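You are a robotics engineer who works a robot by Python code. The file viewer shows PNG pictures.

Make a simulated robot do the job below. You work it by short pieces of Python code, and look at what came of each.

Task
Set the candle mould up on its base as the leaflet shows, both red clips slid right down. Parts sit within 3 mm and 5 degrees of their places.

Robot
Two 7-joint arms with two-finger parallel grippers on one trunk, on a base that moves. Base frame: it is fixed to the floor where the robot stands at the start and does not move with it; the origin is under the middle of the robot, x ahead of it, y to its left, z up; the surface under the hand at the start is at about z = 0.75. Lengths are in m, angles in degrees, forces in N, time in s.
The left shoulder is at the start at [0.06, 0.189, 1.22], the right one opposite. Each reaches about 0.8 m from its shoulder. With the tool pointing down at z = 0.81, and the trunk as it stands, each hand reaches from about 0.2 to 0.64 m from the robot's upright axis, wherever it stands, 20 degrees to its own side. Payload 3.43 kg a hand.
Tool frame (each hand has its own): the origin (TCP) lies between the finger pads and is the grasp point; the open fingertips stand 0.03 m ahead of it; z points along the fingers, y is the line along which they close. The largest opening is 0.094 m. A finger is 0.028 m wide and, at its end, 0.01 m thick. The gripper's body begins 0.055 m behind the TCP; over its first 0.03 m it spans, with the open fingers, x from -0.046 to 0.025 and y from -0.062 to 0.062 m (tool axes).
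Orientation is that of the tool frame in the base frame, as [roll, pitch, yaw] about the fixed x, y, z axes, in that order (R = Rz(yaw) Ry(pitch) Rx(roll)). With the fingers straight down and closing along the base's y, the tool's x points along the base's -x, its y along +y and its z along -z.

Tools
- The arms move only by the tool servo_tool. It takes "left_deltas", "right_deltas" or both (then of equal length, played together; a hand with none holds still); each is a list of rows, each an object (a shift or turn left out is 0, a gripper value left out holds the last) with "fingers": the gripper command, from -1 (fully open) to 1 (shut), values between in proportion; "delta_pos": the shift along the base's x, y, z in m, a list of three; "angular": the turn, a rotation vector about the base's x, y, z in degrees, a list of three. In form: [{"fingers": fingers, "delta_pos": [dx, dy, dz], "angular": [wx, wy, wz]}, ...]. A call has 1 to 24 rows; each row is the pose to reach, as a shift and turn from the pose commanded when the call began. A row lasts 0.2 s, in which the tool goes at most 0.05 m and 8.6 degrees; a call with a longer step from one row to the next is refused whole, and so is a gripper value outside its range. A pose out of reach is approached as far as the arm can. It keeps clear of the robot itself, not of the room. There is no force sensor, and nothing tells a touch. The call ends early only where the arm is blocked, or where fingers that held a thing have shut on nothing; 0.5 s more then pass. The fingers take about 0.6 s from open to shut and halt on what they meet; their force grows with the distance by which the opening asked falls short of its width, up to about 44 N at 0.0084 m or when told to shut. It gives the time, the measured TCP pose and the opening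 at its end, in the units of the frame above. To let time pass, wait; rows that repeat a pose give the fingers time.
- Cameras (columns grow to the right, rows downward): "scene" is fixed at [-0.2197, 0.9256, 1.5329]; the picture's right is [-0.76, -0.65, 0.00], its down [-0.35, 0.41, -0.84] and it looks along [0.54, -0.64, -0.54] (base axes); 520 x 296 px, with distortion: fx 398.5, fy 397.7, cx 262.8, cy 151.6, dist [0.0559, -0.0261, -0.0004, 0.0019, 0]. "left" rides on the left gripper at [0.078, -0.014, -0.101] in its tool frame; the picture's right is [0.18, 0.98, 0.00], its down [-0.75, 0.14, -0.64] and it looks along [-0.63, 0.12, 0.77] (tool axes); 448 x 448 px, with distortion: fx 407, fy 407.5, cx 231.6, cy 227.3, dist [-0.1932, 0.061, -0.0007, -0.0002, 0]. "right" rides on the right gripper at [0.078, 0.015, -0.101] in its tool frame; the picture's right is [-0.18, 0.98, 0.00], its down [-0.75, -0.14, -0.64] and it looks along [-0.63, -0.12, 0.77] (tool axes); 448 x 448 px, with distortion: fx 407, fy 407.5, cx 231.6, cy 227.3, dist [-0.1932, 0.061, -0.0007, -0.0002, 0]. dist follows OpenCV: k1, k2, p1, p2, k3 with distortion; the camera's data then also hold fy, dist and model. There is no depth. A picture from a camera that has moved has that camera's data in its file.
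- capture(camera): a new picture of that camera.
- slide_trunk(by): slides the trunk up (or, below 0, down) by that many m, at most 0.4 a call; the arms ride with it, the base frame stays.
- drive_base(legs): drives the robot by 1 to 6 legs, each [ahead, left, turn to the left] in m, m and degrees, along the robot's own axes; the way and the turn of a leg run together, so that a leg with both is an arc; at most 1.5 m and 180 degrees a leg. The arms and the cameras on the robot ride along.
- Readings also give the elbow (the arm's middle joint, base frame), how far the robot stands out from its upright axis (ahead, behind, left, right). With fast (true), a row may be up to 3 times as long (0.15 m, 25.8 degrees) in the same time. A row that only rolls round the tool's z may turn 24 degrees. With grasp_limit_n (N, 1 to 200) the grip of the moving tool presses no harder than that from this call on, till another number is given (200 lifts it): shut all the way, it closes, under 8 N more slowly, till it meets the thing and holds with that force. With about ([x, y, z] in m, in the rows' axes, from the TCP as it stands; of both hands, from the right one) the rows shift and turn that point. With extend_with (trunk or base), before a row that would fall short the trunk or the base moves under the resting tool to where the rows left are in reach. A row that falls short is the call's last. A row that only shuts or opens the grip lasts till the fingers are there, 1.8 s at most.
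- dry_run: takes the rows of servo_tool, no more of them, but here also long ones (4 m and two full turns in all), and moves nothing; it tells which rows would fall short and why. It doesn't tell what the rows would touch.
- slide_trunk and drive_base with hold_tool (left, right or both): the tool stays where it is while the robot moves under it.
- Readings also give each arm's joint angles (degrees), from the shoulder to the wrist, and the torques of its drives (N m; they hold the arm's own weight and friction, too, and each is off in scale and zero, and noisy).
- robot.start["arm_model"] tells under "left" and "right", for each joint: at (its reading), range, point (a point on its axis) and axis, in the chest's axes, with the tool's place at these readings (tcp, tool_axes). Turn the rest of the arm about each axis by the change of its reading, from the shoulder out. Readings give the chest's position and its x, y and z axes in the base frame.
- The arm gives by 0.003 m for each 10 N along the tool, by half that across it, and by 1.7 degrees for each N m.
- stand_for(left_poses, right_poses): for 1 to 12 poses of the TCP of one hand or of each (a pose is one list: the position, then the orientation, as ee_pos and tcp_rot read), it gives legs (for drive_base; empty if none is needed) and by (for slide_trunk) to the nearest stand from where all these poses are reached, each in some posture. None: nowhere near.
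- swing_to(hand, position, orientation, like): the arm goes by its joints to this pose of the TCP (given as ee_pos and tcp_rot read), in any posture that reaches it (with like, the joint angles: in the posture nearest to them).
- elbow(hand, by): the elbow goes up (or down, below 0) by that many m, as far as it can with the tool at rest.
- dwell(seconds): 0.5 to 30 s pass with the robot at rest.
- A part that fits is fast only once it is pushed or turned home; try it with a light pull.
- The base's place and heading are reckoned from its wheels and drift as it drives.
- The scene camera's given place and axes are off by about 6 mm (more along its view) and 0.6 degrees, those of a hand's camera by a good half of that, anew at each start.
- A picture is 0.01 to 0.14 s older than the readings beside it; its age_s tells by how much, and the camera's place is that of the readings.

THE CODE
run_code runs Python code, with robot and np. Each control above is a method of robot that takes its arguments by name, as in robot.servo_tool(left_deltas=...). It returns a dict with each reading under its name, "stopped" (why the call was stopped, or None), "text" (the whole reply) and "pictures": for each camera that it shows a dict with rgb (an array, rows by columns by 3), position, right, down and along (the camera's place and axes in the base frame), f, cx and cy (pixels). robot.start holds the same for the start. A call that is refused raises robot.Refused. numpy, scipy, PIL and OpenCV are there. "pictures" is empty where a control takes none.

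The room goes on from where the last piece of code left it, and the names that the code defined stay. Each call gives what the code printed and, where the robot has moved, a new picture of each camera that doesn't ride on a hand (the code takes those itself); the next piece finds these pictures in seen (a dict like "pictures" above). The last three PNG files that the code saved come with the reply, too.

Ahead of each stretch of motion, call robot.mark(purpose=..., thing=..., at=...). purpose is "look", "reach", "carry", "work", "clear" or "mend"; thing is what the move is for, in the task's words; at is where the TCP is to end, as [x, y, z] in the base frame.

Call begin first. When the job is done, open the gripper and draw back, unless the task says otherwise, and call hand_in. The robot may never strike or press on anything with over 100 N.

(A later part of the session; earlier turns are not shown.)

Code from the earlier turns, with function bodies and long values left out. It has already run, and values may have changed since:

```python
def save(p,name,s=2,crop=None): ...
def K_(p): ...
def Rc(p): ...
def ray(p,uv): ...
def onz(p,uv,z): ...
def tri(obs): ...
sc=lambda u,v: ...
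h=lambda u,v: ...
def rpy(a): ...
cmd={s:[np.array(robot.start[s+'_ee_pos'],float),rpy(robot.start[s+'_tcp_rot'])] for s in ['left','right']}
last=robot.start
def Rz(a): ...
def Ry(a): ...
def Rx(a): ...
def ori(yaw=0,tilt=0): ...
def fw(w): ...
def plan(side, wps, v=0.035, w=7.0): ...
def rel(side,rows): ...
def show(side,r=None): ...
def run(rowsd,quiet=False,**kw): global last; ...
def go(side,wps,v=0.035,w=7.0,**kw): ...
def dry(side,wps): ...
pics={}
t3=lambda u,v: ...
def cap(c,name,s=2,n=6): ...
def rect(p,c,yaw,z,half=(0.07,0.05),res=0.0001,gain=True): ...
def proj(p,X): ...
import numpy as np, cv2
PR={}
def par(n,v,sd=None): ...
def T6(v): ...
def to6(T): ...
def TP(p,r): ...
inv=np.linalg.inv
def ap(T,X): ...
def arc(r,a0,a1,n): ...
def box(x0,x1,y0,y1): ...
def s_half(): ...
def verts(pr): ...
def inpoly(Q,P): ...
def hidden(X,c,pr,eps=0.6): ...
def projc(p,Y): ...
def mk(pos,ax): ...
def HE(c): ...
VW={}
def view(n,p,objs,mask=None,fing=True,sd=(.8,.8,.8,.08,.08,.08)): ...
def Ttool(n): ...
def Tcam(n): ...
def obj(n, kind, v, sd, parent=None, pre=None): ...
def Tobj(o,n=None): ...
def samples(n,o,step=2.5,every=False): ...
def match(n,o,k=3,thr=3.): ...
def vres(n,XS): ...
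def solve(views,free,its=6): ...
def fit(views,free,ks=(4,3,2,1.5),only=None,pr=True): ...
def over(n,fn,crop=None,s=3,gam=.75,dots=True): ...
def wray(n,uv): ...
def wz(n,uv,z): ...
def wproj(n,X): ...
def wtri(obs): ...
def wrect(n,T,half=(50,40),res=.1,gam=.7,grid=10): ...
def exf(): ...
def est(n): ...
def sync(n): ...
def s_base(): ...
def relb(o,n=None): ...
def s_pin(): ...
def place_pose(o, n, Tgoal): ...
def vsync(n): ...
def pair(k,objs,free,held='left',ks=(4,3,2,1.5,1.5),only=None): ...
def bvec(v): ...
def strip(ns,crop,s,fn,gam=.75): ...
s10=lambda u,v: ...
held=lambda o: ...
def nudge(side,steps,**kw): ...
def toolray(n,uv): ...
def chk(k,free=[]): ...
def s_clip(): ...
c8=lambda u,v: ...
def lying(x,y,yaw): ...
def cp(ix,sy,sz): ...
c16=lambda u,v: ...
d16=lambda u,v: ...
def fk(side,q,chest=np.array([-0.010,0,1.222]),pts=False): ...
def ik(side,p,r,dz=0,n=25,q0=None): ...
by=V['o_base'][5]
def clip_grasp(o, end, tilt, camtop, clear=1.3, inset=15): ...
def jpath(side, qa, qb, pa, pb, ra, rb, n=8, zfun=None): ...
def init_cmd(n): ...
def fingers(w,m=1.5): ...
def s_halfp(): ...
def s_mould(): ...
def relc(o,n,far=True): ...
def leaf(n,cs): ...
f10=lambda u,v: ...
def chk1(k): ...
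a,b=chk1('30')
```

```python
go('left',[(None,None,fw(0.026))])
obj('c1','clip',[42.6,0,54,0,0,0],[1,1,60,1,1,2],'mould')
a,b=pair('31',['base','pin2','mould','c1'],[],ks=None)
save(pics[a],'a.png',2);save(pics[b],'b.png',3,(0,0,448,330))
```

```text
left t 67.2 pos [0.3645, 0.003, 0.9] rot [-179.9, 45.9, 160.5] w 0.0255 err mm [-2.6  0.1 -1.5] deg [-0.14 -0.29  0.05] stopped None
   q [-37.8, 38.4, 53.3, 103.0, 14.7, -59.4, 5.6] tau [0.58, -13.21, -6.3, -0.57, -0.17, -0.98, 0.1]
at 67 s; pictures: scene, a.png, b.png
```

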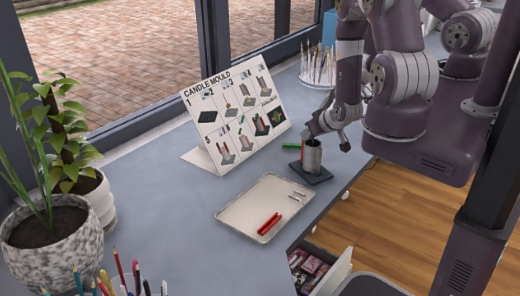

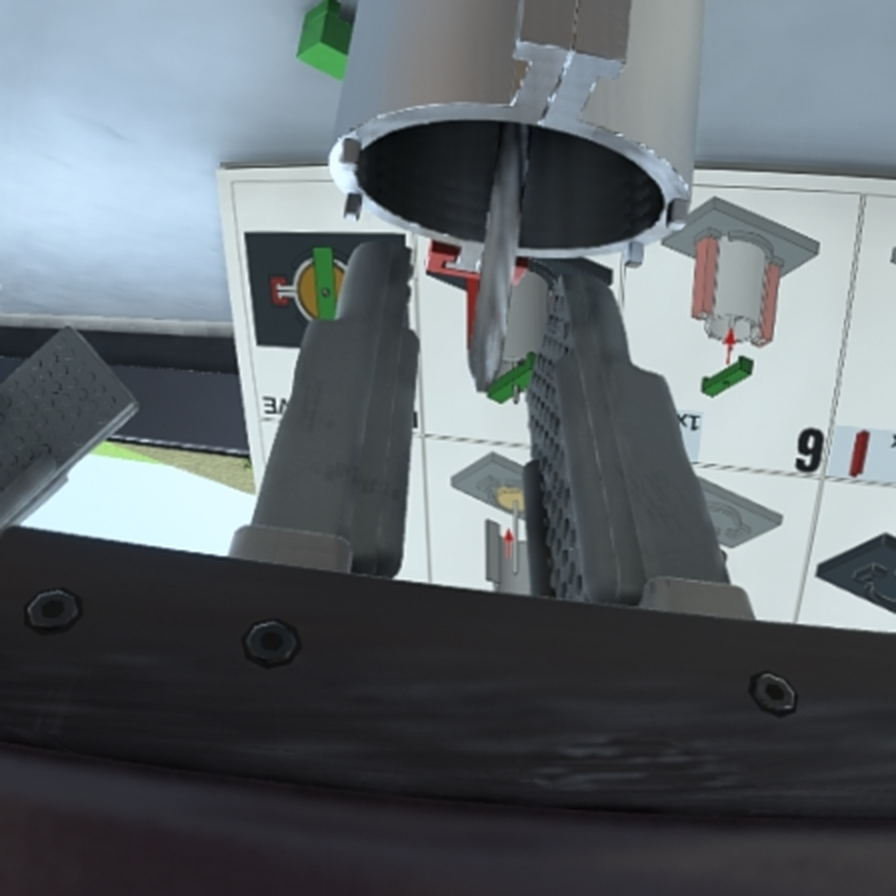

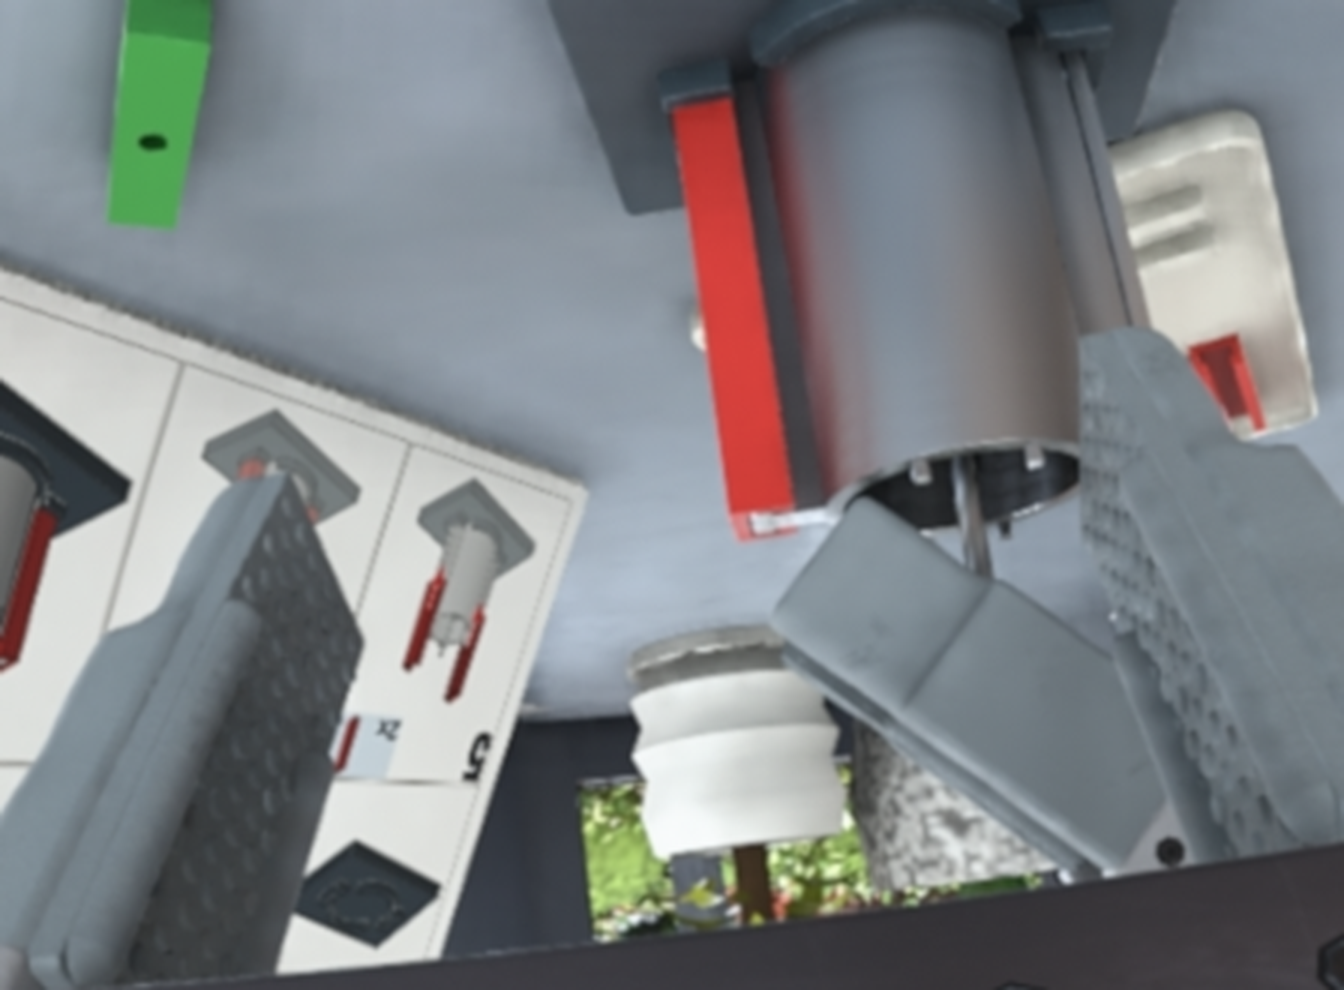

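```python
for n in(a,b): PR['v_'+n][1][:3]=1.2;init_cmd(n);VW[n]['skip']=['pin2']
fit([a,b],['v_'+a,'v_'+b],(4,3,2),pr=False)
fit([a,b],['v_'+a,'v_'+b,'o_c1','o_mould'],(2,1.5,1.5))
vsync(a);vsync(b)
pl=cmd['left'][0];Tb=Tobj('base')
park=ap(Tb,[10,235,175])/1000
wl=[(pl+bvec([0,0,12]),None,fw(0.04)),(pl+bvec([-5,0,45]),None,fw(0.06),0.02),(pl+bvec([5,90,75]),ori(by-30,44),-1),(park,ori(by-90,40),None)]
obs=ap(Tb,[-38,125,150])/1000
print('L',dry('left',wl+[(obs,None,None)]),ik('left',park,ori(by-90,40),q0=[20,50,30,80,-140,-60,0]),ik('left',obs,ori(by-90,40),q0=[20,50,30,80,-140,-60,0]))
g2,r2=clip_grasp('cl2',-1,45,False,inset=12,clear=1.5)
pr_=cmd['right'][0]
wr=[(pr_+[-0.02,0.03,0.045],ori(76,42),fw(0.07)),([0.305,0.06,0.96],ori(88,45),fw(0.045)),(g2+[0.001,-0.025,0.14],r2,fw(0.034)),(g2+[0,0,0.07],r2,None),(g2+[0,0,0.028],r2,fw(0.032),0.021)]
print('R',dry('right',wr))
qa=ik('right',g2+[0,0,0.1],r2,q0=[-50,70,40,59,-55,-37,14])[0][1]
ph=ap(Tb,[-14,0,215])/1000
qb=ik('right',ph,ori(by,-45),q0=[-20,47,32,70,-152,-70,-160])[0][1];print(qa,qb)
```

```text
v_l31 [-2.07 -1.27  1.62 -0.   -0.1  -0.01] +- [0.24 0.48 0.22 0.07 0.05 0.07]
v_r31 [-1.79  0.18  0.58  0.04 -0.04  0.03] +- [0.27 0.23 0.39 0.06 0.07 0.06]
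o_c1 [41.84  0.05 54.16  0.09  0.04  0.18] +- [0.14 0.22 0.1  0.27 0.11 0.67]
o_mould [-0.1  -0.36  1.86  0.    0.    0.03] +- [0.15 0.47 0.26 0.   0.   0.09]
L every row is in reach [(19, array([  21.,   63.,    3.,   88., -145.,  -60.,   23.]))] [(35, array([  12.,   42.,   37.,   91., -129.,  -46.,   12.]))]
R right hand would fall short: row 2, 3, 4, 5, 6, 7 (row 2: the arm would meet the other arm; short by 0.049 m and 4.0 degrees; the last pose is in reach with the trunk moved by -0.45 m; with extend_with the robot looks for a place from which the rows are in reach)
[-50.  51.  38.  77. -57. -36.  16.] [ -20.   33.   61.   45. -153.  -80. -155.]
at 67 s; pictures: scene
```

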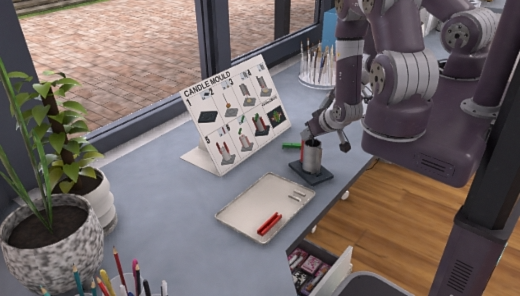

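```python
robot.mark(purpose='clear',thing='first red clip',at=list(park))
go('left',wl,w=8)
print('R',dry('right',wr+[(g2,None,None)]))
```

```text
left t 71.4 pos [0.4397, 0.227, 0.9413] rot [179.8, 39.8, 71.2] w 0.0935 err mm [ 0.5  1.8 -0.1] deg [ 0.14 -0.21  0.  ] stopped None
   q [20.8, 61.6, 10.9, 79.5, -145.8, -61.0, 24.7] tau [0.19, -18.18, -9.11, -3.03, 0.06, -0.82, 0.14]
R every row is in reach
at 71 s; pictures: scene
```

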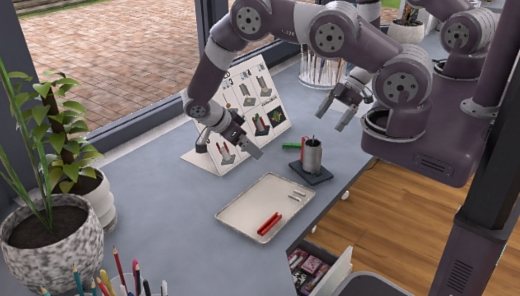

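```python
lift=g2+[0,0,0.10]
def carry2(pa,ra,pb,rb,qa,qb,n=8):
    return jpath('right',qa,qb,pa,pb,ra,rb,n,lambda t:np.array([0.0,0.03,0.055])*np.sin(np.pi*t))
w2=carry2(lift,r2,ph,ori(by,-45),qa,qb)
print(dry('right',wr+[(g2,None,None),(lift,None,None)]+w2+[(ap(Tb,[-14,0,135])/1000,None,None)]))
Hc=inv(TP(g2,r2))@Tobj('cl2')
for P_,R_,g in w2:
    T=inv(Tb)@TP(P_,R_);print(np.round(ap(T@Hc,[0,0,46])),np.round(ap(T,[[0,0,30],[95,14,-115],[0,0,-205]])).ravel(),R_.as_euler('xyz',degrees=True).round())
view('l32',cap('left','l32',0),['base','pin2','mould','c1']);over('l32','a.png',s=2);
```

```text
Traceback (most recent call last):
  File "code59", line 6, in <module>
    print(dry('right',wr+[(g2,None,None),(lift,None,None)]+w2+[(ap(Tb,[-14,0,135])/1000,None,None)]))
          ~~~^^^^^^^^^^^^^^^^^^^^^^^^^^^^^^^^^^^^^^^^^^^^^^^^^^^^^^^^^^^^^^^^^^^^^^^^^^^^^^^^^^^^^^^
  File "code3", line 51, in dry
    return robot.dry_run(**{side+'_deltas':rel(side,rows)})['text']
           ~~~~~~~~~~~~~^^^^^^^^^^^^^^^^^^^^^^^^^^^^^^^^^^^
Refused: the rows must be a list of 1 to 24 entries
at 71 s; pictures: none, as the robot has not moved
```

```python
def dry(side,wps):
    rows=plan(side,wps,0.15,25)
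    if len(rows)>24: rows=plan(side,wps,1,170)
    return robot.dry_run(**{side+'_deltas':rel(side,rows)})['text']
print(dry('right',wr+[(g2,None,None),(lift,None,None)]+w2+[(ap(Tb,[-14,0,135])/1000,None,None)]))
Hc=inv(TP(g2,r2))@Tobj('cl2')
for P_,R_,g in w2:
    T=inv(Tb)@TP(P_,R_);print(np.round(ap(T@Hc,[0,0,46])),np.round(ap(T,[[0,0,30],[95,14,-115],[0,0,-205]])).ravel(),R_.as_euler('xyz',degrees=True).round())
view('l32',cap('left','l32',0),['base','pin2','mould','c1']);over('l32','a.png',s=2);
```

```text
right hand would fall short: row 14, 15, 16, 17 (row 14: joint 7 at its end (1 is at the shoulder); short by 0.008 m and 83.0 degrees; another posture of the arm reaches the last pose; with extend_with the robot looks for a place from which the rows are in reach)
[-182.  263.  132.] [-132.  212.  137.  -25.   78.  160.  -45.   55.  288.] [-152.   43.  -43.]
[-187.  224.  157.] [-123.  195.  168.   22.  105.  198.  -14.   41.  308.] [-133.   29.   -8.]
[-179.  182.  168.] [-113.  174.  192.   47.  133.  247.   17.   32.  326.] [-125.   10.   17.]
[-160.  140.  168.] [-102.  148.  207.   49.  148.  295.   47.   24.  341.] [-125.  -10.   39.]
[-132.  101.  161.] [-88. 117. 214.  35. 142. 335.  74.  18. 353.] [-132.  -28.   63.]
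[-100.   66.  149.] [-72.  81. 212.  16. 114. 359.  98.  12. 359.] [-145.  -41.   92.]
[-69.  33. 136.] [-54.  41. 205.   2.  69. 367. 117.   6. 362.] [-164.  -46.  127.]
[-43.  -0. 124.] [-35.  -0. 194.   0.  14. 363. 131.  -0. 360.] [180. -45. 161.]
at 71 s; pictures: scene, a.png
```

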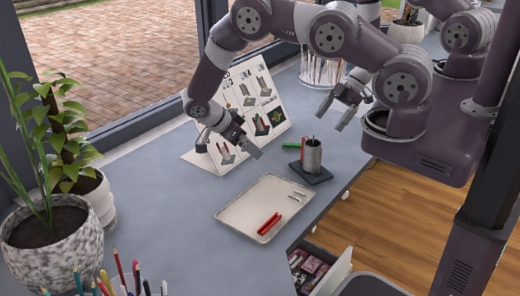

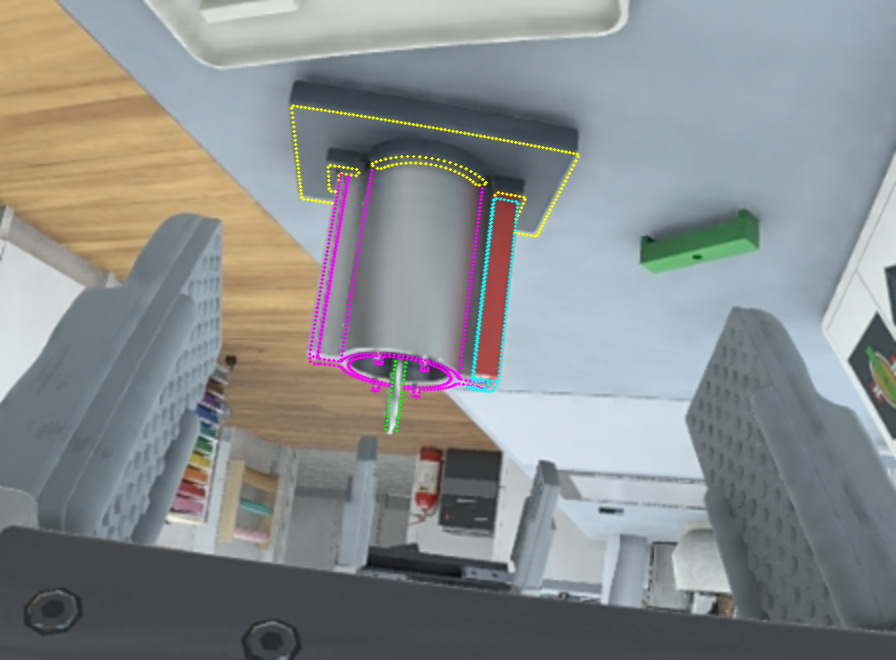

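```python
def rel(side,rows):
    p,r=cmd[side];out=[];prev=np.zeros(3)
    for q,s,g in rows:
        v=(s*r.inv()).as_rotvec(degrees=True);n=np.linalg.norm(v)
        if n>1e-6:
            v2=v*(1-360/n)
            if np.linalg.norm(v2-prev)<np.linalg.norm(v-prev): v=v2
        prev=v;out.append(dict(fingers=float(g),delta_pos=[float(x) for x in q-p],angular=[float(x) for x in v]))
    return out
print(dry('right',wr+[(g2,None,None),(lift,None,None)]+w2+[(ap(Tb,[-14,0,135])/1000,None,None)]))
print(np.round(fk('right',qb,pts=True),3))
print(np.round(fk('right',[-20,51,48,49,-152,-71,-160],pts=True),3))
print(np.round(fk('left',[12,42,37,91,-129,-46,12],pts=True),3))
print(wtri([('s1',(175+775/9,50+35/9)),('l31',h(235,470))]))
for P_,R_,g in plan('right',wr):
    T=inv(Tb)@TP(P_,R_);print(np.round(ap(T,[[14,0,30],[100,14,-100],[25,62,-55],[25,-62,-55]])).ravel())
save(seen['scene'],'a.png',10,(180,90,280,170))
```

```text
every row is in reach
[[ 0.06  -0.19   1.121]
 [ 0.06  -0.19   1.221]
 [ 0.141 -0.16   1.354]
 [ 0.288 -0.107  1.308]
 [ 0.366 -0.079  1.266]
 [ 0.479 -0.037  1.127]
 [ 0.432 -0.021  1.078]]
[[ 0.06  -0.19   1.121]
 [ 0.06  -0.19   1.221]
 [ 0.176 -0.148  1.321]
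 [ 0.318 -0.096  1.262]
 [ 0.389 -0.07   1.207]
 [ 0.481 -0.037  1.051]
 [ 0.435 -0.02   1.   ]]
[[0.06  0.188 1.121]
 [0.06  0.188 1.221]
 [0.164 0.21  1.339]
 [0.323 0.244 1.335]
 [0.371 0.254 1.256]
 [0.402 0.261 1.075]
 [0.388 0.218 1.022]]
(array([ 883.654 , -338.6571,  921.5192]), [array([-3.7,  4.7]), array([-11.1,   8.9])])
[  30.  -87.  137.   22. -238.  179.  -29. -154.  194.   94. -149.  194.]
[  15.  -76.  160.   13. -227.  199.  -41. -145.  216.   82. -135.  216.]
[  -1.  -51.  161.    3. -203.  198.  -55. -124.  216.   68. -109.  216.]
[ -18.  -27.  161.   -7. -179.  197.  -68. -102.  216.   54.  -82.  215.]
[ -34.   -2.  161.  -17. -154.  196.  -81.  -80.  215.   40.  -55.  215.]
[ -51.   22.  162.  -27. -129.  195.  -94.  -59.  215.   26.  -28.  215.]
[ -67.   46.  162.  -37. -104.  194. -107.  -36.  215.   11.   -1.  215.]
[ -79.   76.  157.  -46.  -74.  188. -118.   -8.  209.    0.   30.  209.]
[ -91.  106.  151.  -55.  -43.  182. -128.   21.  203.  -11.   62.  203.]
[-103.  135.  145.  -64.  -13.  176. -138.   50.  197.  -22.   93.  197.]
[-115.  165.  139.  -72.   18.  170. -148.   79.  191.  -33.  124.  191.]
[-127.  194.  133.  -81.   48.  164. -158.  108.  185.  -44.  156.  185.]
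[-130.  202.  110.  -84.   56.  141. -161.  116.  162.  -47.  164.  162.]
[-133.  210.   86.  -87.   64.  117. -164.  123.  139.  -50.  171.  139.]
[-136.  218.   63.  -90.   71.   94. -167.  131.  115.  -53.  179.  115.]
[-136.  218.   42.  -90.   71.   73. -167.  131.   94.  -53.  179.   94.]
[-136.  218.   21.  -90.   71.   52. -167.  131.   73.  -53.  179.   73.]
at 71 s; pictures: scene, a.png
```

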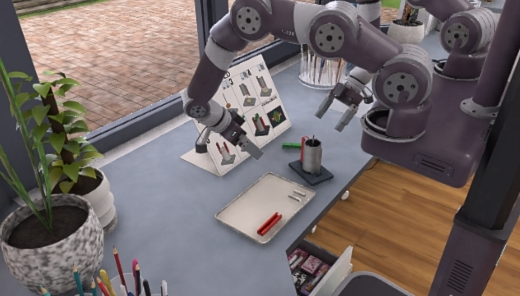

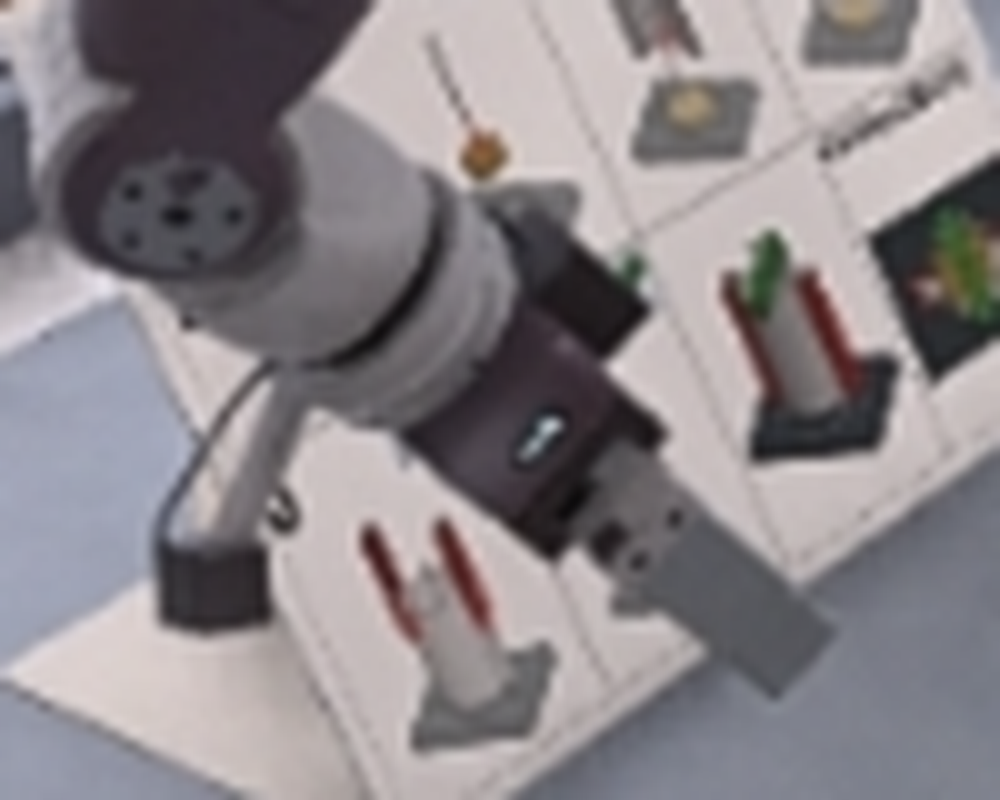

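```python
robot.mark(purpose='reach',thing='second red clip',at=list(g2))
go('right',wr)
view('r33',cap('right','r33',0),['cl2']);PR['v_r33'][1][:3]=1.5
over('r33','a.png');p=cap('scene','s33',0);save(p,'b.png',8,(225,130,345,250));p=cap('left','l33',2)
```

```text
right t 75.3 pos [0.2964, 0.2445, 0.8166] rot [179.9, 45.3, -86.2] w 0.0332 err mm [ 0.5  0.  -1.8] deg [ 0.29  0.09 -0.17] stopped None
   q [-48.4, 81.6, 5.5, 86.2, -51.7, -40.9, 8.3] tau [0.28, -15.44, -6.82, -1.79, 0.11, -0.82, 0.06]
at 75 s; pictures: scene, a.png, b.png, l33.png
```

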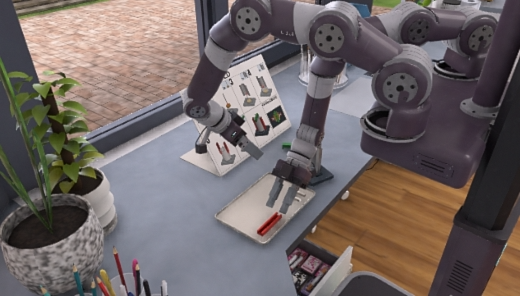

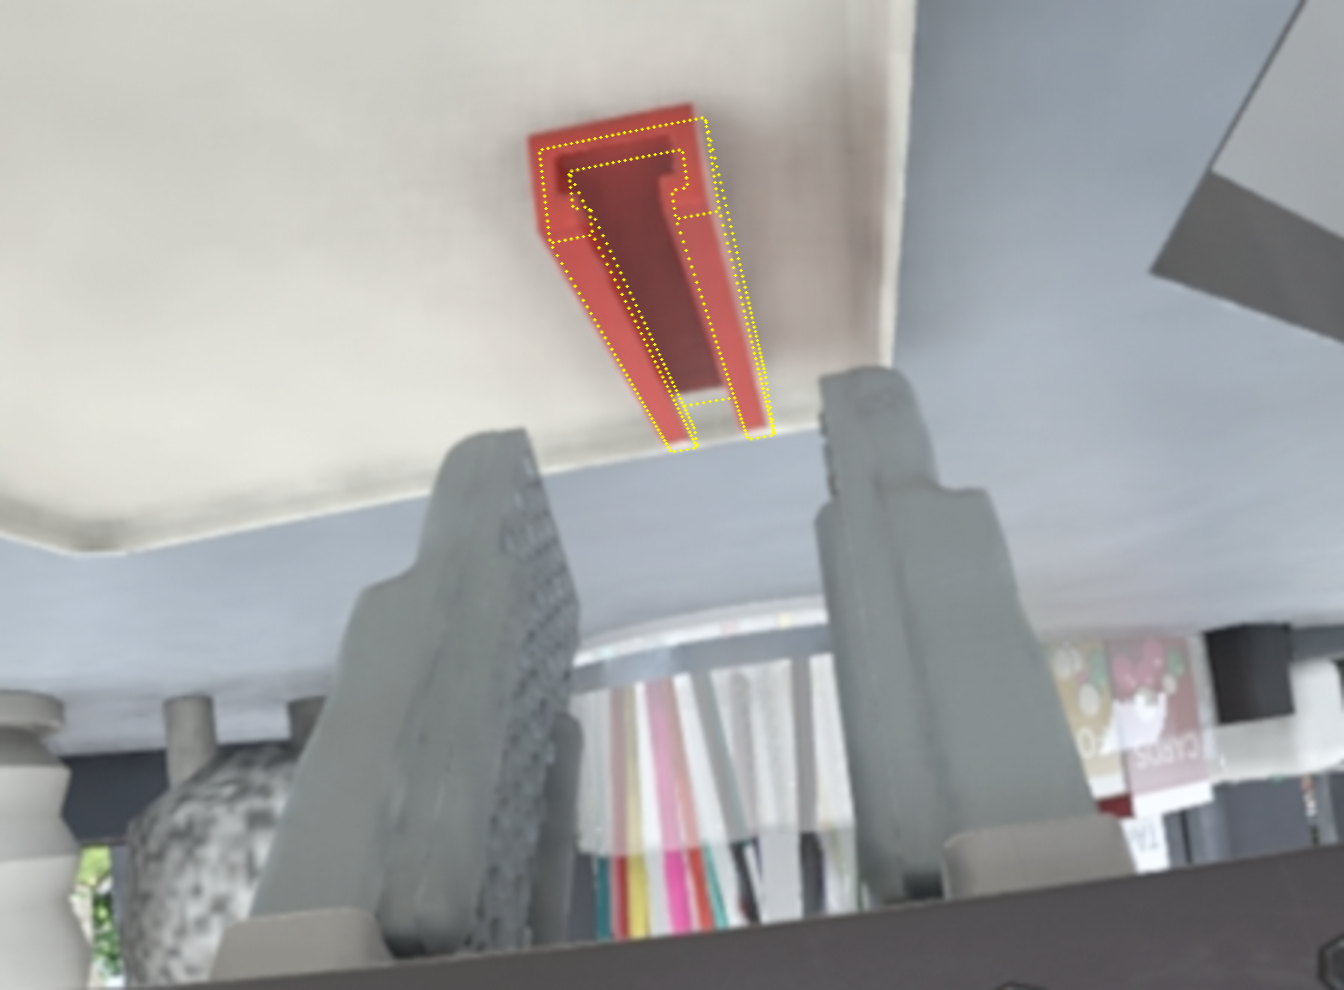

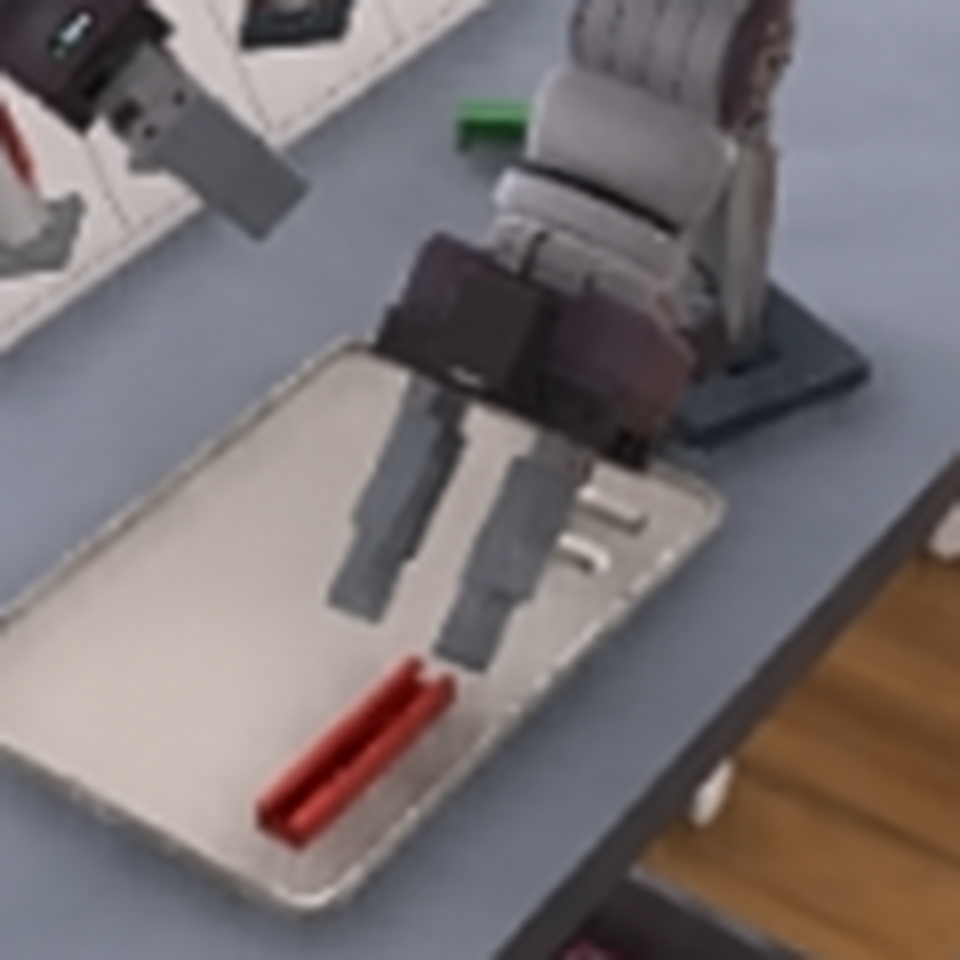

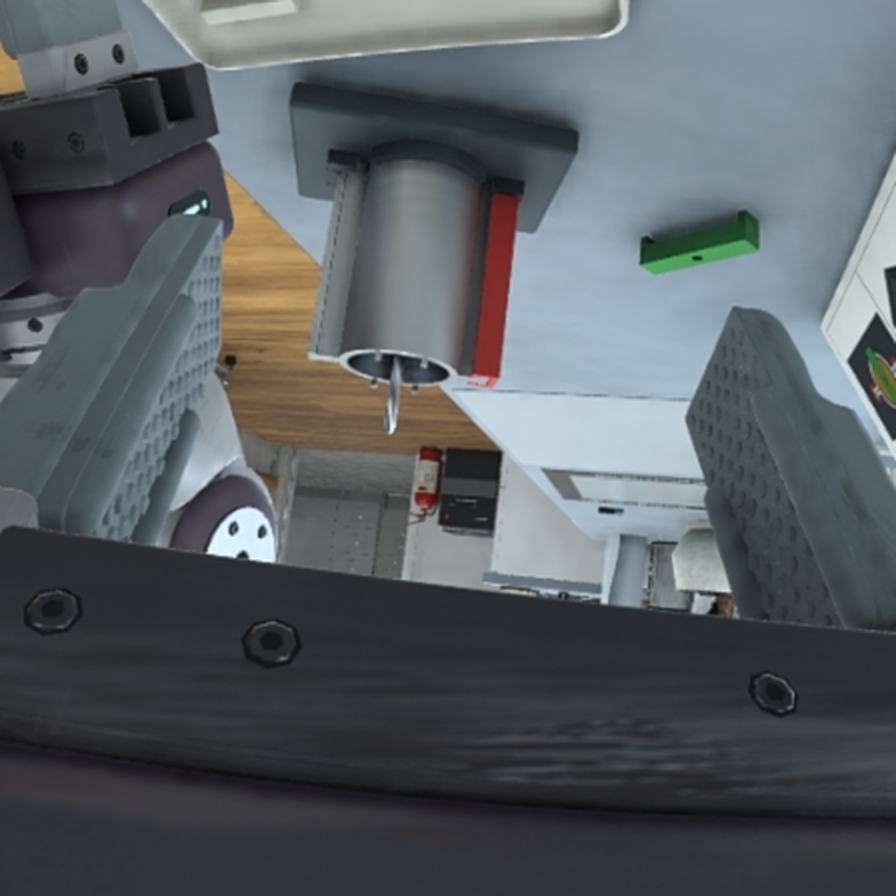

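```python
n='r33'
VW[n]['pts']=[('cl2',cp('bo',-1,-1),t3(527,135),.5),('cl2',cp('bo',1,-1),t3(693,102),.5),('cl2',cp('to',1,1),t3(768,427),.5)]
solve([n],['v_'+n]);VW[n]['pts']=[]
fit([n],['v_'+n],(2,1.5))
PR['d_clip'][1][3]=.4
fit(['l24','l25',n],['v_'+n,'v_l24','v_l25','d_clip'],(1.5,1.5))
for uv in [(526,430),(820,378),(579,604)]:
    o,d=toolray(n,t3(*uv));print(o+d*(29.6-o[2])/d[2])
print('rim',wz(n,t3(895,150),768),wz(n,t3(880,150),758),wz('l24',t3(1125,300),768),wz('l25',t3(1195,500),768))
over(n,'a.png',(165,25,275,160),8)
vsync(n);g2,r2=clip_grasp('cl2',-1,45,False,inset=12,clear=1.7);print(g2,cmd['right'][0])
T=Ttool('l32');print(wproj('s1',ap(T,[[77.7,-14.4,-101.2],[0,0,0]]))*10-[1795,895])
```

```text
v_r33 [-1.86  1.17 -0.3   0.06 -0.02  0.03] +- [0.11 0.09 0.36 0.06 0.07 0.06]
v_r33 [-1.63  1.21 -1.28  0.08 -0.06  0.07] +- [0.14 0.09 0.44 0.06 0.07 0.06]
v_l24 [2.18 1.95 0.82 0.02 0.01 0.02] +- [0.17 0.07 0.19 0.06 0.08 0.06]
v_l25 [ 2.03  0.84  1.04  0.05 -0.02  0.03] +- [0.13 0.03 0.14 0.06 0.08 0.06]
d_clip [ 3.43  6.74  9.63  5.14  8.87  4.77 46.09] +- [0.09 0.07 0.02 0.12 0.11 0.02 0.05]
[ 12.8403 -18.0546  29.6   ]
[13.1905 17.643  29.6   ]
[-13.7424 -17.9775  29.6   ]
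rim [264.8993 242.1374 768.    ] [263.3232 260.4972 758.    ] [267.885  234.5022 768.    ] [265.5183 279.4081 768.    ]
[0.2959 0.2445 0.7906] [0.2945 0.2451 0.8188]
[[256.218  585.2602]
 [651.7565 524.5394]]
at 75 s; pictures: a.png
```

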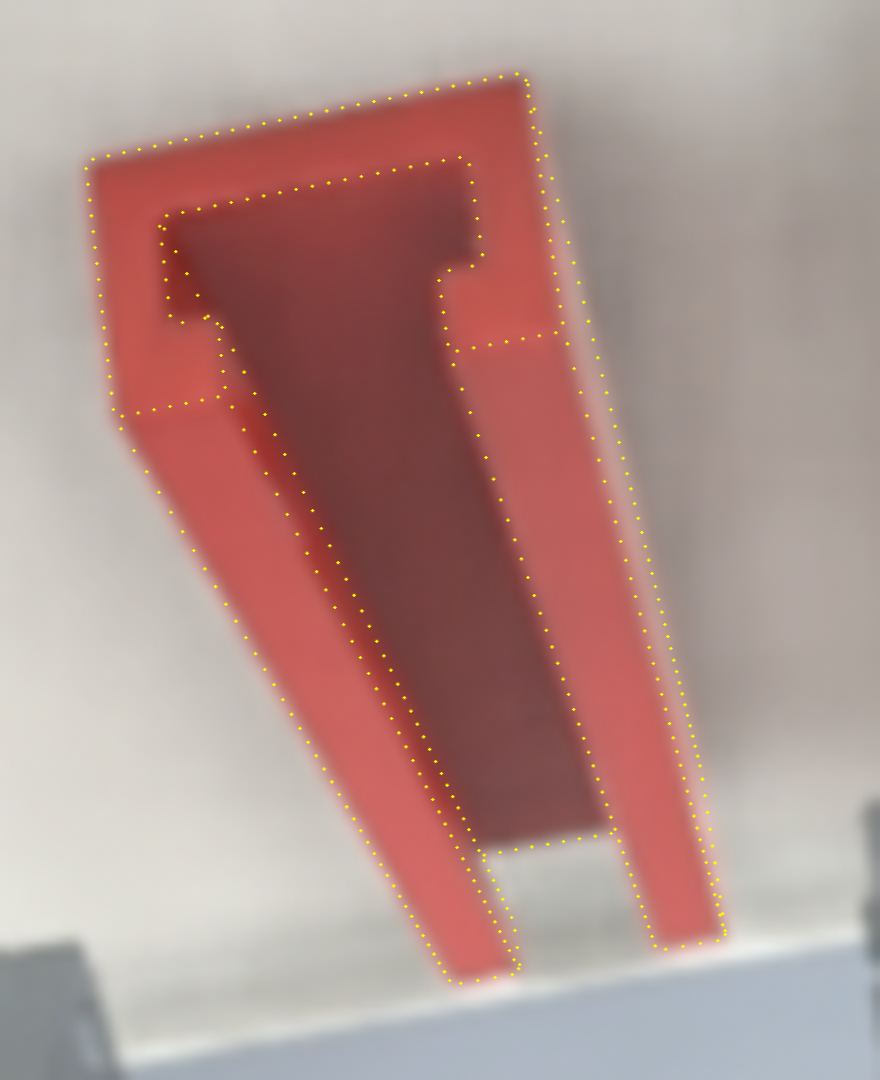

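```python
go('right',[(g2+[0,0,0.02],r2,fw(0.027),0.013),(g2+[0,0,0.004],None,None,0.006),(g2,None,None)])
n='r34';view(n,cap('right',n,0),['cl2']);PR['v_'+n][1][:3]=1.5;init_cmd(n)
fit([n],['v_'+n],(5,4,3,2,1.5,1.5))
print('corner',ap(Ttool(n),[[13.8,14,30],[13.8,-14,30]]),to6(inv(Ttool(n))@Tobj('cl2')@T6([0,0,-34,0,0,0])))
over(n,'a.png');
```

```text
right t 77.2 pos [0.2976, 0.2415, 0.7898] rot [-179.7, 44.6, -85.7] w 0.027 err mm [ 1.7 -3.  -0.8] deg [-0.38 -0.24  0.05] stopped None
   q [-48.4, 86.4, 5.4, 81.4, -51.3, -40.3, 7.9] tau [0.35, -15.21, -6.86, -2.07, 0.1, -0.9, 0.04]
v_r34 [-1.53  1.12 -0.55  0.09 -0.09  0.07] +- [0.18 0.07 0.37 0.07 0.07 0.07]
corner [[280.6213 253.7463 760.2148]
 [308.5595 255.6034 760.3143]] [ 12.1724  -0.5767  30.0517  -0.4424 -45.316    0.2896]
at 77 s; pictures: scene, a.png
```

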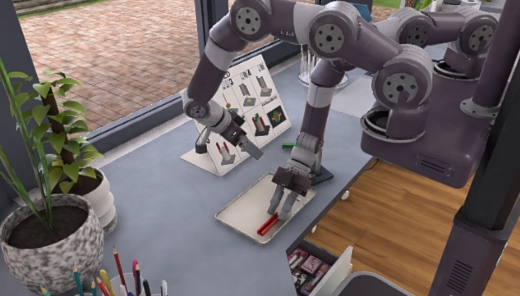

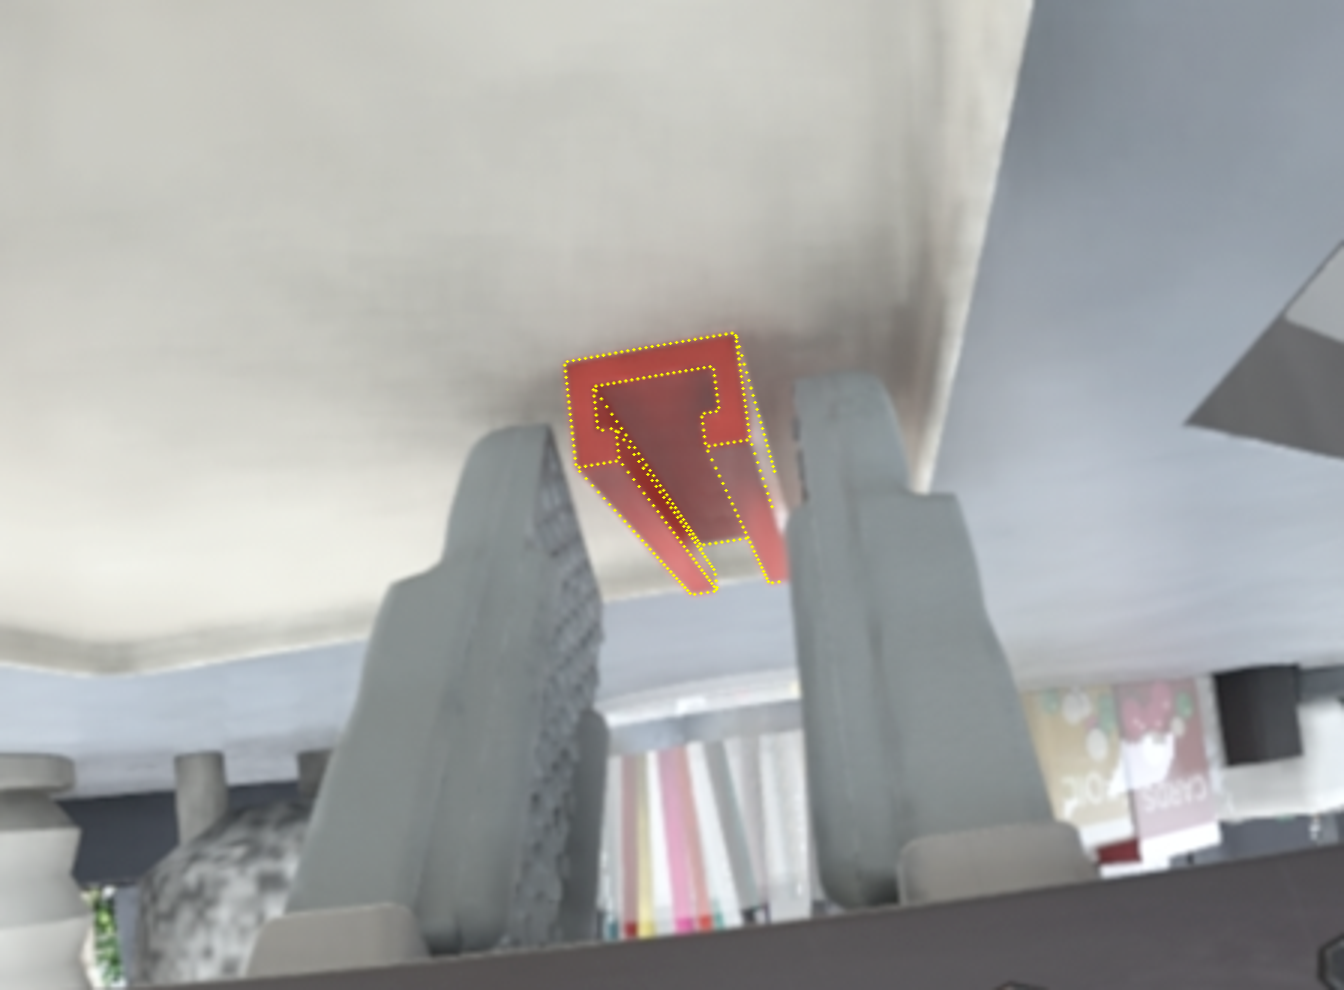

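```python
vsync('r34')
go('right',[(None,None,fw(0.0125))])
p=cmd['right'][0]
robot.mark(purpose='carry',thing='second red clip',at=list(ap(Tb,[-14,0,192])/1000))
go('right',[(p+[0,0,0.008],None,None),(p+[0,0,0.03],None,None),(p+[0,0,0.11],None,None,0.028)])
n='r35';view(n,cap('right',n,0),[])
obj('c2H','clip',np.zeros(6),[1,2,1,1,1,1],'right',inv(Ttool('r34'))@Tobj('cl2')@T6([0,0,0,180,0,0]));VW[n]['objs']=['c2H']
fit([n],['o_c2H'],(5,4,3,2,1.5,1.5))
over(n,'a.png',(150,80,330,260),5)
sync(n)
Tm=Tobj('mould')@T6([0,0,0,0,0,180])
pg,rg=place_pose('c2H',n,Tm@T6([42.8,0,146,0,0,0]));print(pg,rg.as_euler('xyz',degrees=True),ap(inv(Tm),pg*1000))
qa=last['right_joint angles'];qb=ik('right',pg+[0,0,0.025],rg,q0=[-20,47,32,70,-152,-70,-160])[0][1];print(qb)
w2=jpath('right',qa,qb,cmd['right'][0],pg+[0,0,0.025],cmd['right'][1],rg,32,lambda t:np.array([0.0,0.02,0.05])*np.sin(np.pi*t))+[(pg+[0,0,0.008],None,None,0.009)]
rows=plan('right',w2,w=8.5);print(len(rows))
print(dry('right',w2[1::2]+w2[-1:]))
for P_,R_,g in rows[::2]:
    T=inv(Tb)@TP(P_,R_);print(np.round(ap(T@held('c2H'),[0,0,-46])),np.round(ap(T,[[0,0,30],[95,14,-115],[-75,0,-70]])).ravel())
print([round(np.degrees((b_[1]*a_[1].inv()).magnitude()),1) for a_,b_ in zip(w2[:-2],w2[1:-1])])
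```

```text
right t 78.2 pos [0.297, 0.2426, 0.7883] rot [-179.8, 44.9, -86.0] w 0.0189 err mm [ 1.8 -0.8 -3. ] deg [0.21 0.08 0.06] stopped None
   q [-48.3, 86.3, 5.5, 81.6, -51.4, -40.6, 7.9] tau [0.45, -15.14, -6.94, -1.72, 0.07, -0.89, 0.06]
right t 79.7 pos [0.297, 0.2423, 0.8975] rot [-179.8, 44.7, -86.0] w 0.0189 err mm [ 1.8 -1.1 -3.8] deg [0.01 0.06 0.06] stopped None
   q [-48.3, 66.3, 6.9, 98.1, -53.4, -39.3, 10.4] tau [0.79, -14.6, -7.54, -2.27, 0.03, -0.95, 0.11]
o_c2H [ 0.06 -0.31 -0.1   0.3  -0.13 -0.4 ] +- [0.17 0.1  0.51 0.1  0.13 0.36]
[0.3421 0.01   0.9609] [179.9079 -45.182  162.0235] [ 12.9244  -0.3876 192.6412]
[ -20.   31.   68.   37. -154.  -84. -154.]
34
every row is in reach
[-170.  284.  112.] [-137.  221.  119.  -70.   63.  149. -136.  198.  242.]
[-177.  268.  131.] [-132.  212.  135.  -37.   68.  157. -140.  173.  254.]
[-182.  249.  146.] [-127.  203.  151.   -8.   77.  170. -142.  147.  262.]
[-185.  229.  158.] [-123.  193.  165.   16.   90.  187. -139.  120.  266.]
[-184.  207.  167.] [-118.  182.  178.   35.  104.  207. -131.   94.  266.]
[-181.  185.  172.] [-113.  171.  190.   48.  117.  231. -119.   70.  263.]
[-174.  163.  174.] [-107.  158.  200.   55.  127.  255. -103.   48.  258.]
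[-165.  142.  173.] [-101.  145.  207.   56.  134.  280.  -83.   30.  252.]
[-153.  121.  171.] [-95. 131. 212.  53. 137. 303. -60.  15. 244.]
[-139.  102.  166.] [-88. 115. 216.  46. 134. 324. -35.   4. 237.]
[-124.   84.  161.] [-81.  99. 217.  37. 126. 341. -10.  -3. 231.]
[-108.   68.  155.] [-73.  82. 216.  27. 113. 354.  14.  -7. 226.]
[-92.  52. 148.] [-65.  65. 214.  18.  96. 363.  36.  -7. 222.]
[-77.  37. 142.] [-57.  47. 210.  10.  75. 369.  56.  -6. 219.]
[-62.  22. 136.] [-48.  28. 206.   4.  51. 370.  72.  -4. 217.]
[-49.   7. 130.] [-39.   9. 201.   1.  27. 369.  85.  -0. 216.]
[-43.  -0. 118.] [-34.  -0. 190.   1.  14. 359.  89.   1. 207.]
[np.float64(7.8), np.float64(7.8), np.float64(7.8), np.float64(7.8), np.float64(7.7), np.float64(7.7), np.float64(7.7), np.float64(7.7), np.float64(7.6), np.float64(7.6), np.float64(7.6), np.float64(7.5), np.float64(7.5), np.float64(7.4), np.float64(7.4), np.float64(7.3), np.float64(7.3), np.float64(7.2), np.float64(7.1), np.float64(7.0), np.float64(7.0), np.float64(6.9), np.float64(6.8), np.float64(6.7), np.float64(6.6), np.float64(6.5), np.float64(6.4), np.float64(6.3), np.float64(6.2), np.float64(6.1), np.float64(6.0)]
at 80 s; pictures: scene, a.png
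```

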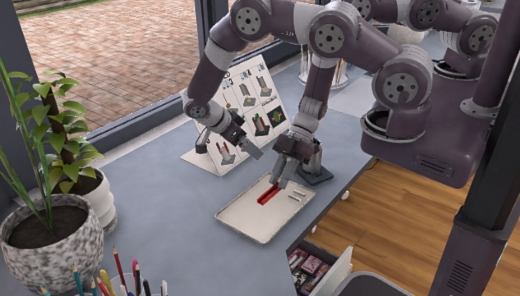

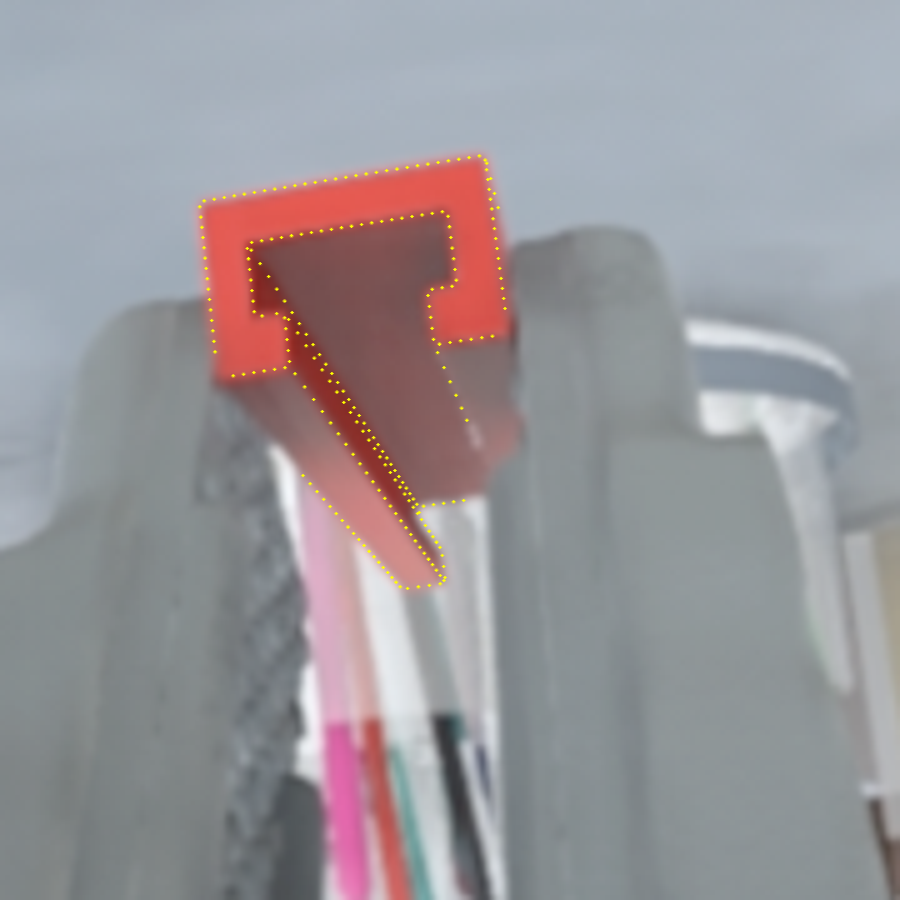

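```python
fit(['l32'],['v_l32'],(4,3,2,1.5));vsync('l32')
rl=plan('left',[(obs,None,None,0.0115)]);rl=[(cmd['left'][0],cmd['left'][1],-1.)]*(24-len(rl))+rl
run({'right':rows[:10]})
txt=robot.dry_run(left_deltas=rel('left',rl),right_deltas=rel('right',rows[10:]))['text'];print(txt)
if txt=='every row is in reach' and not last['stopped']:
    run({'right':rows[10:],'left':rl})
    a,b=pair('36',['base','pin2','mould','c1','c2H'],[],ks=None)
    over(a,'a.png');over(b,'b.png')
```

```text
v_l32 [-2.39  0.82  0.18 -0.1  -0.04  0.02] +- [0.34 0.31 0.33 0.06 0.07 0.06]
right t 82.0 pos [0.3102, 0.1861, 0.9676] rot [-125.4, 20.6, 6.5] w 0.0189 err mm [-0.5 -0.2  0.5] deg [-0.02 -0.11  0.23] stopped None
   q [-33.6, 57.8, 11.7, 98.9, -84.9, -55.6, -51.1] tau [0.24, -14.51, -7.43, -2.26, 0.2, -1.06, 0.05]
every row is in reach
right t 87.1 pos [0.3412, 0.0096, 0.97] rot [179.9, -45.0, 162.2] w 0.0189 err mm [-0.9 -0.4  1.1] deg [-0.05 -0.17  0.17] stopped None
   q [-19.7, 57.4, 13.1, 81.0, -152.4, -69.7, -161.9] tau [0.35, -14.84, -7.7, -2.27, 0.32, -0.8, 0.05]
left t 87.1 pos [0.3617, 0.1367, 0.915] rot [179.8, 39.7, 71.1] w 0.0935 err mm [ 3.2  0.3 -1.4] deg [0.18 0.14 0.19] stopped None
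   q [11.8, 51.6, 23.4, 97.2, -128.0, -44.2, 9.9] tau [1.25, -15.82, -6.83, -0.9, -0.12, -0.85, 0.07]
at 87 s; pictures: scene, a.png, b.png
```

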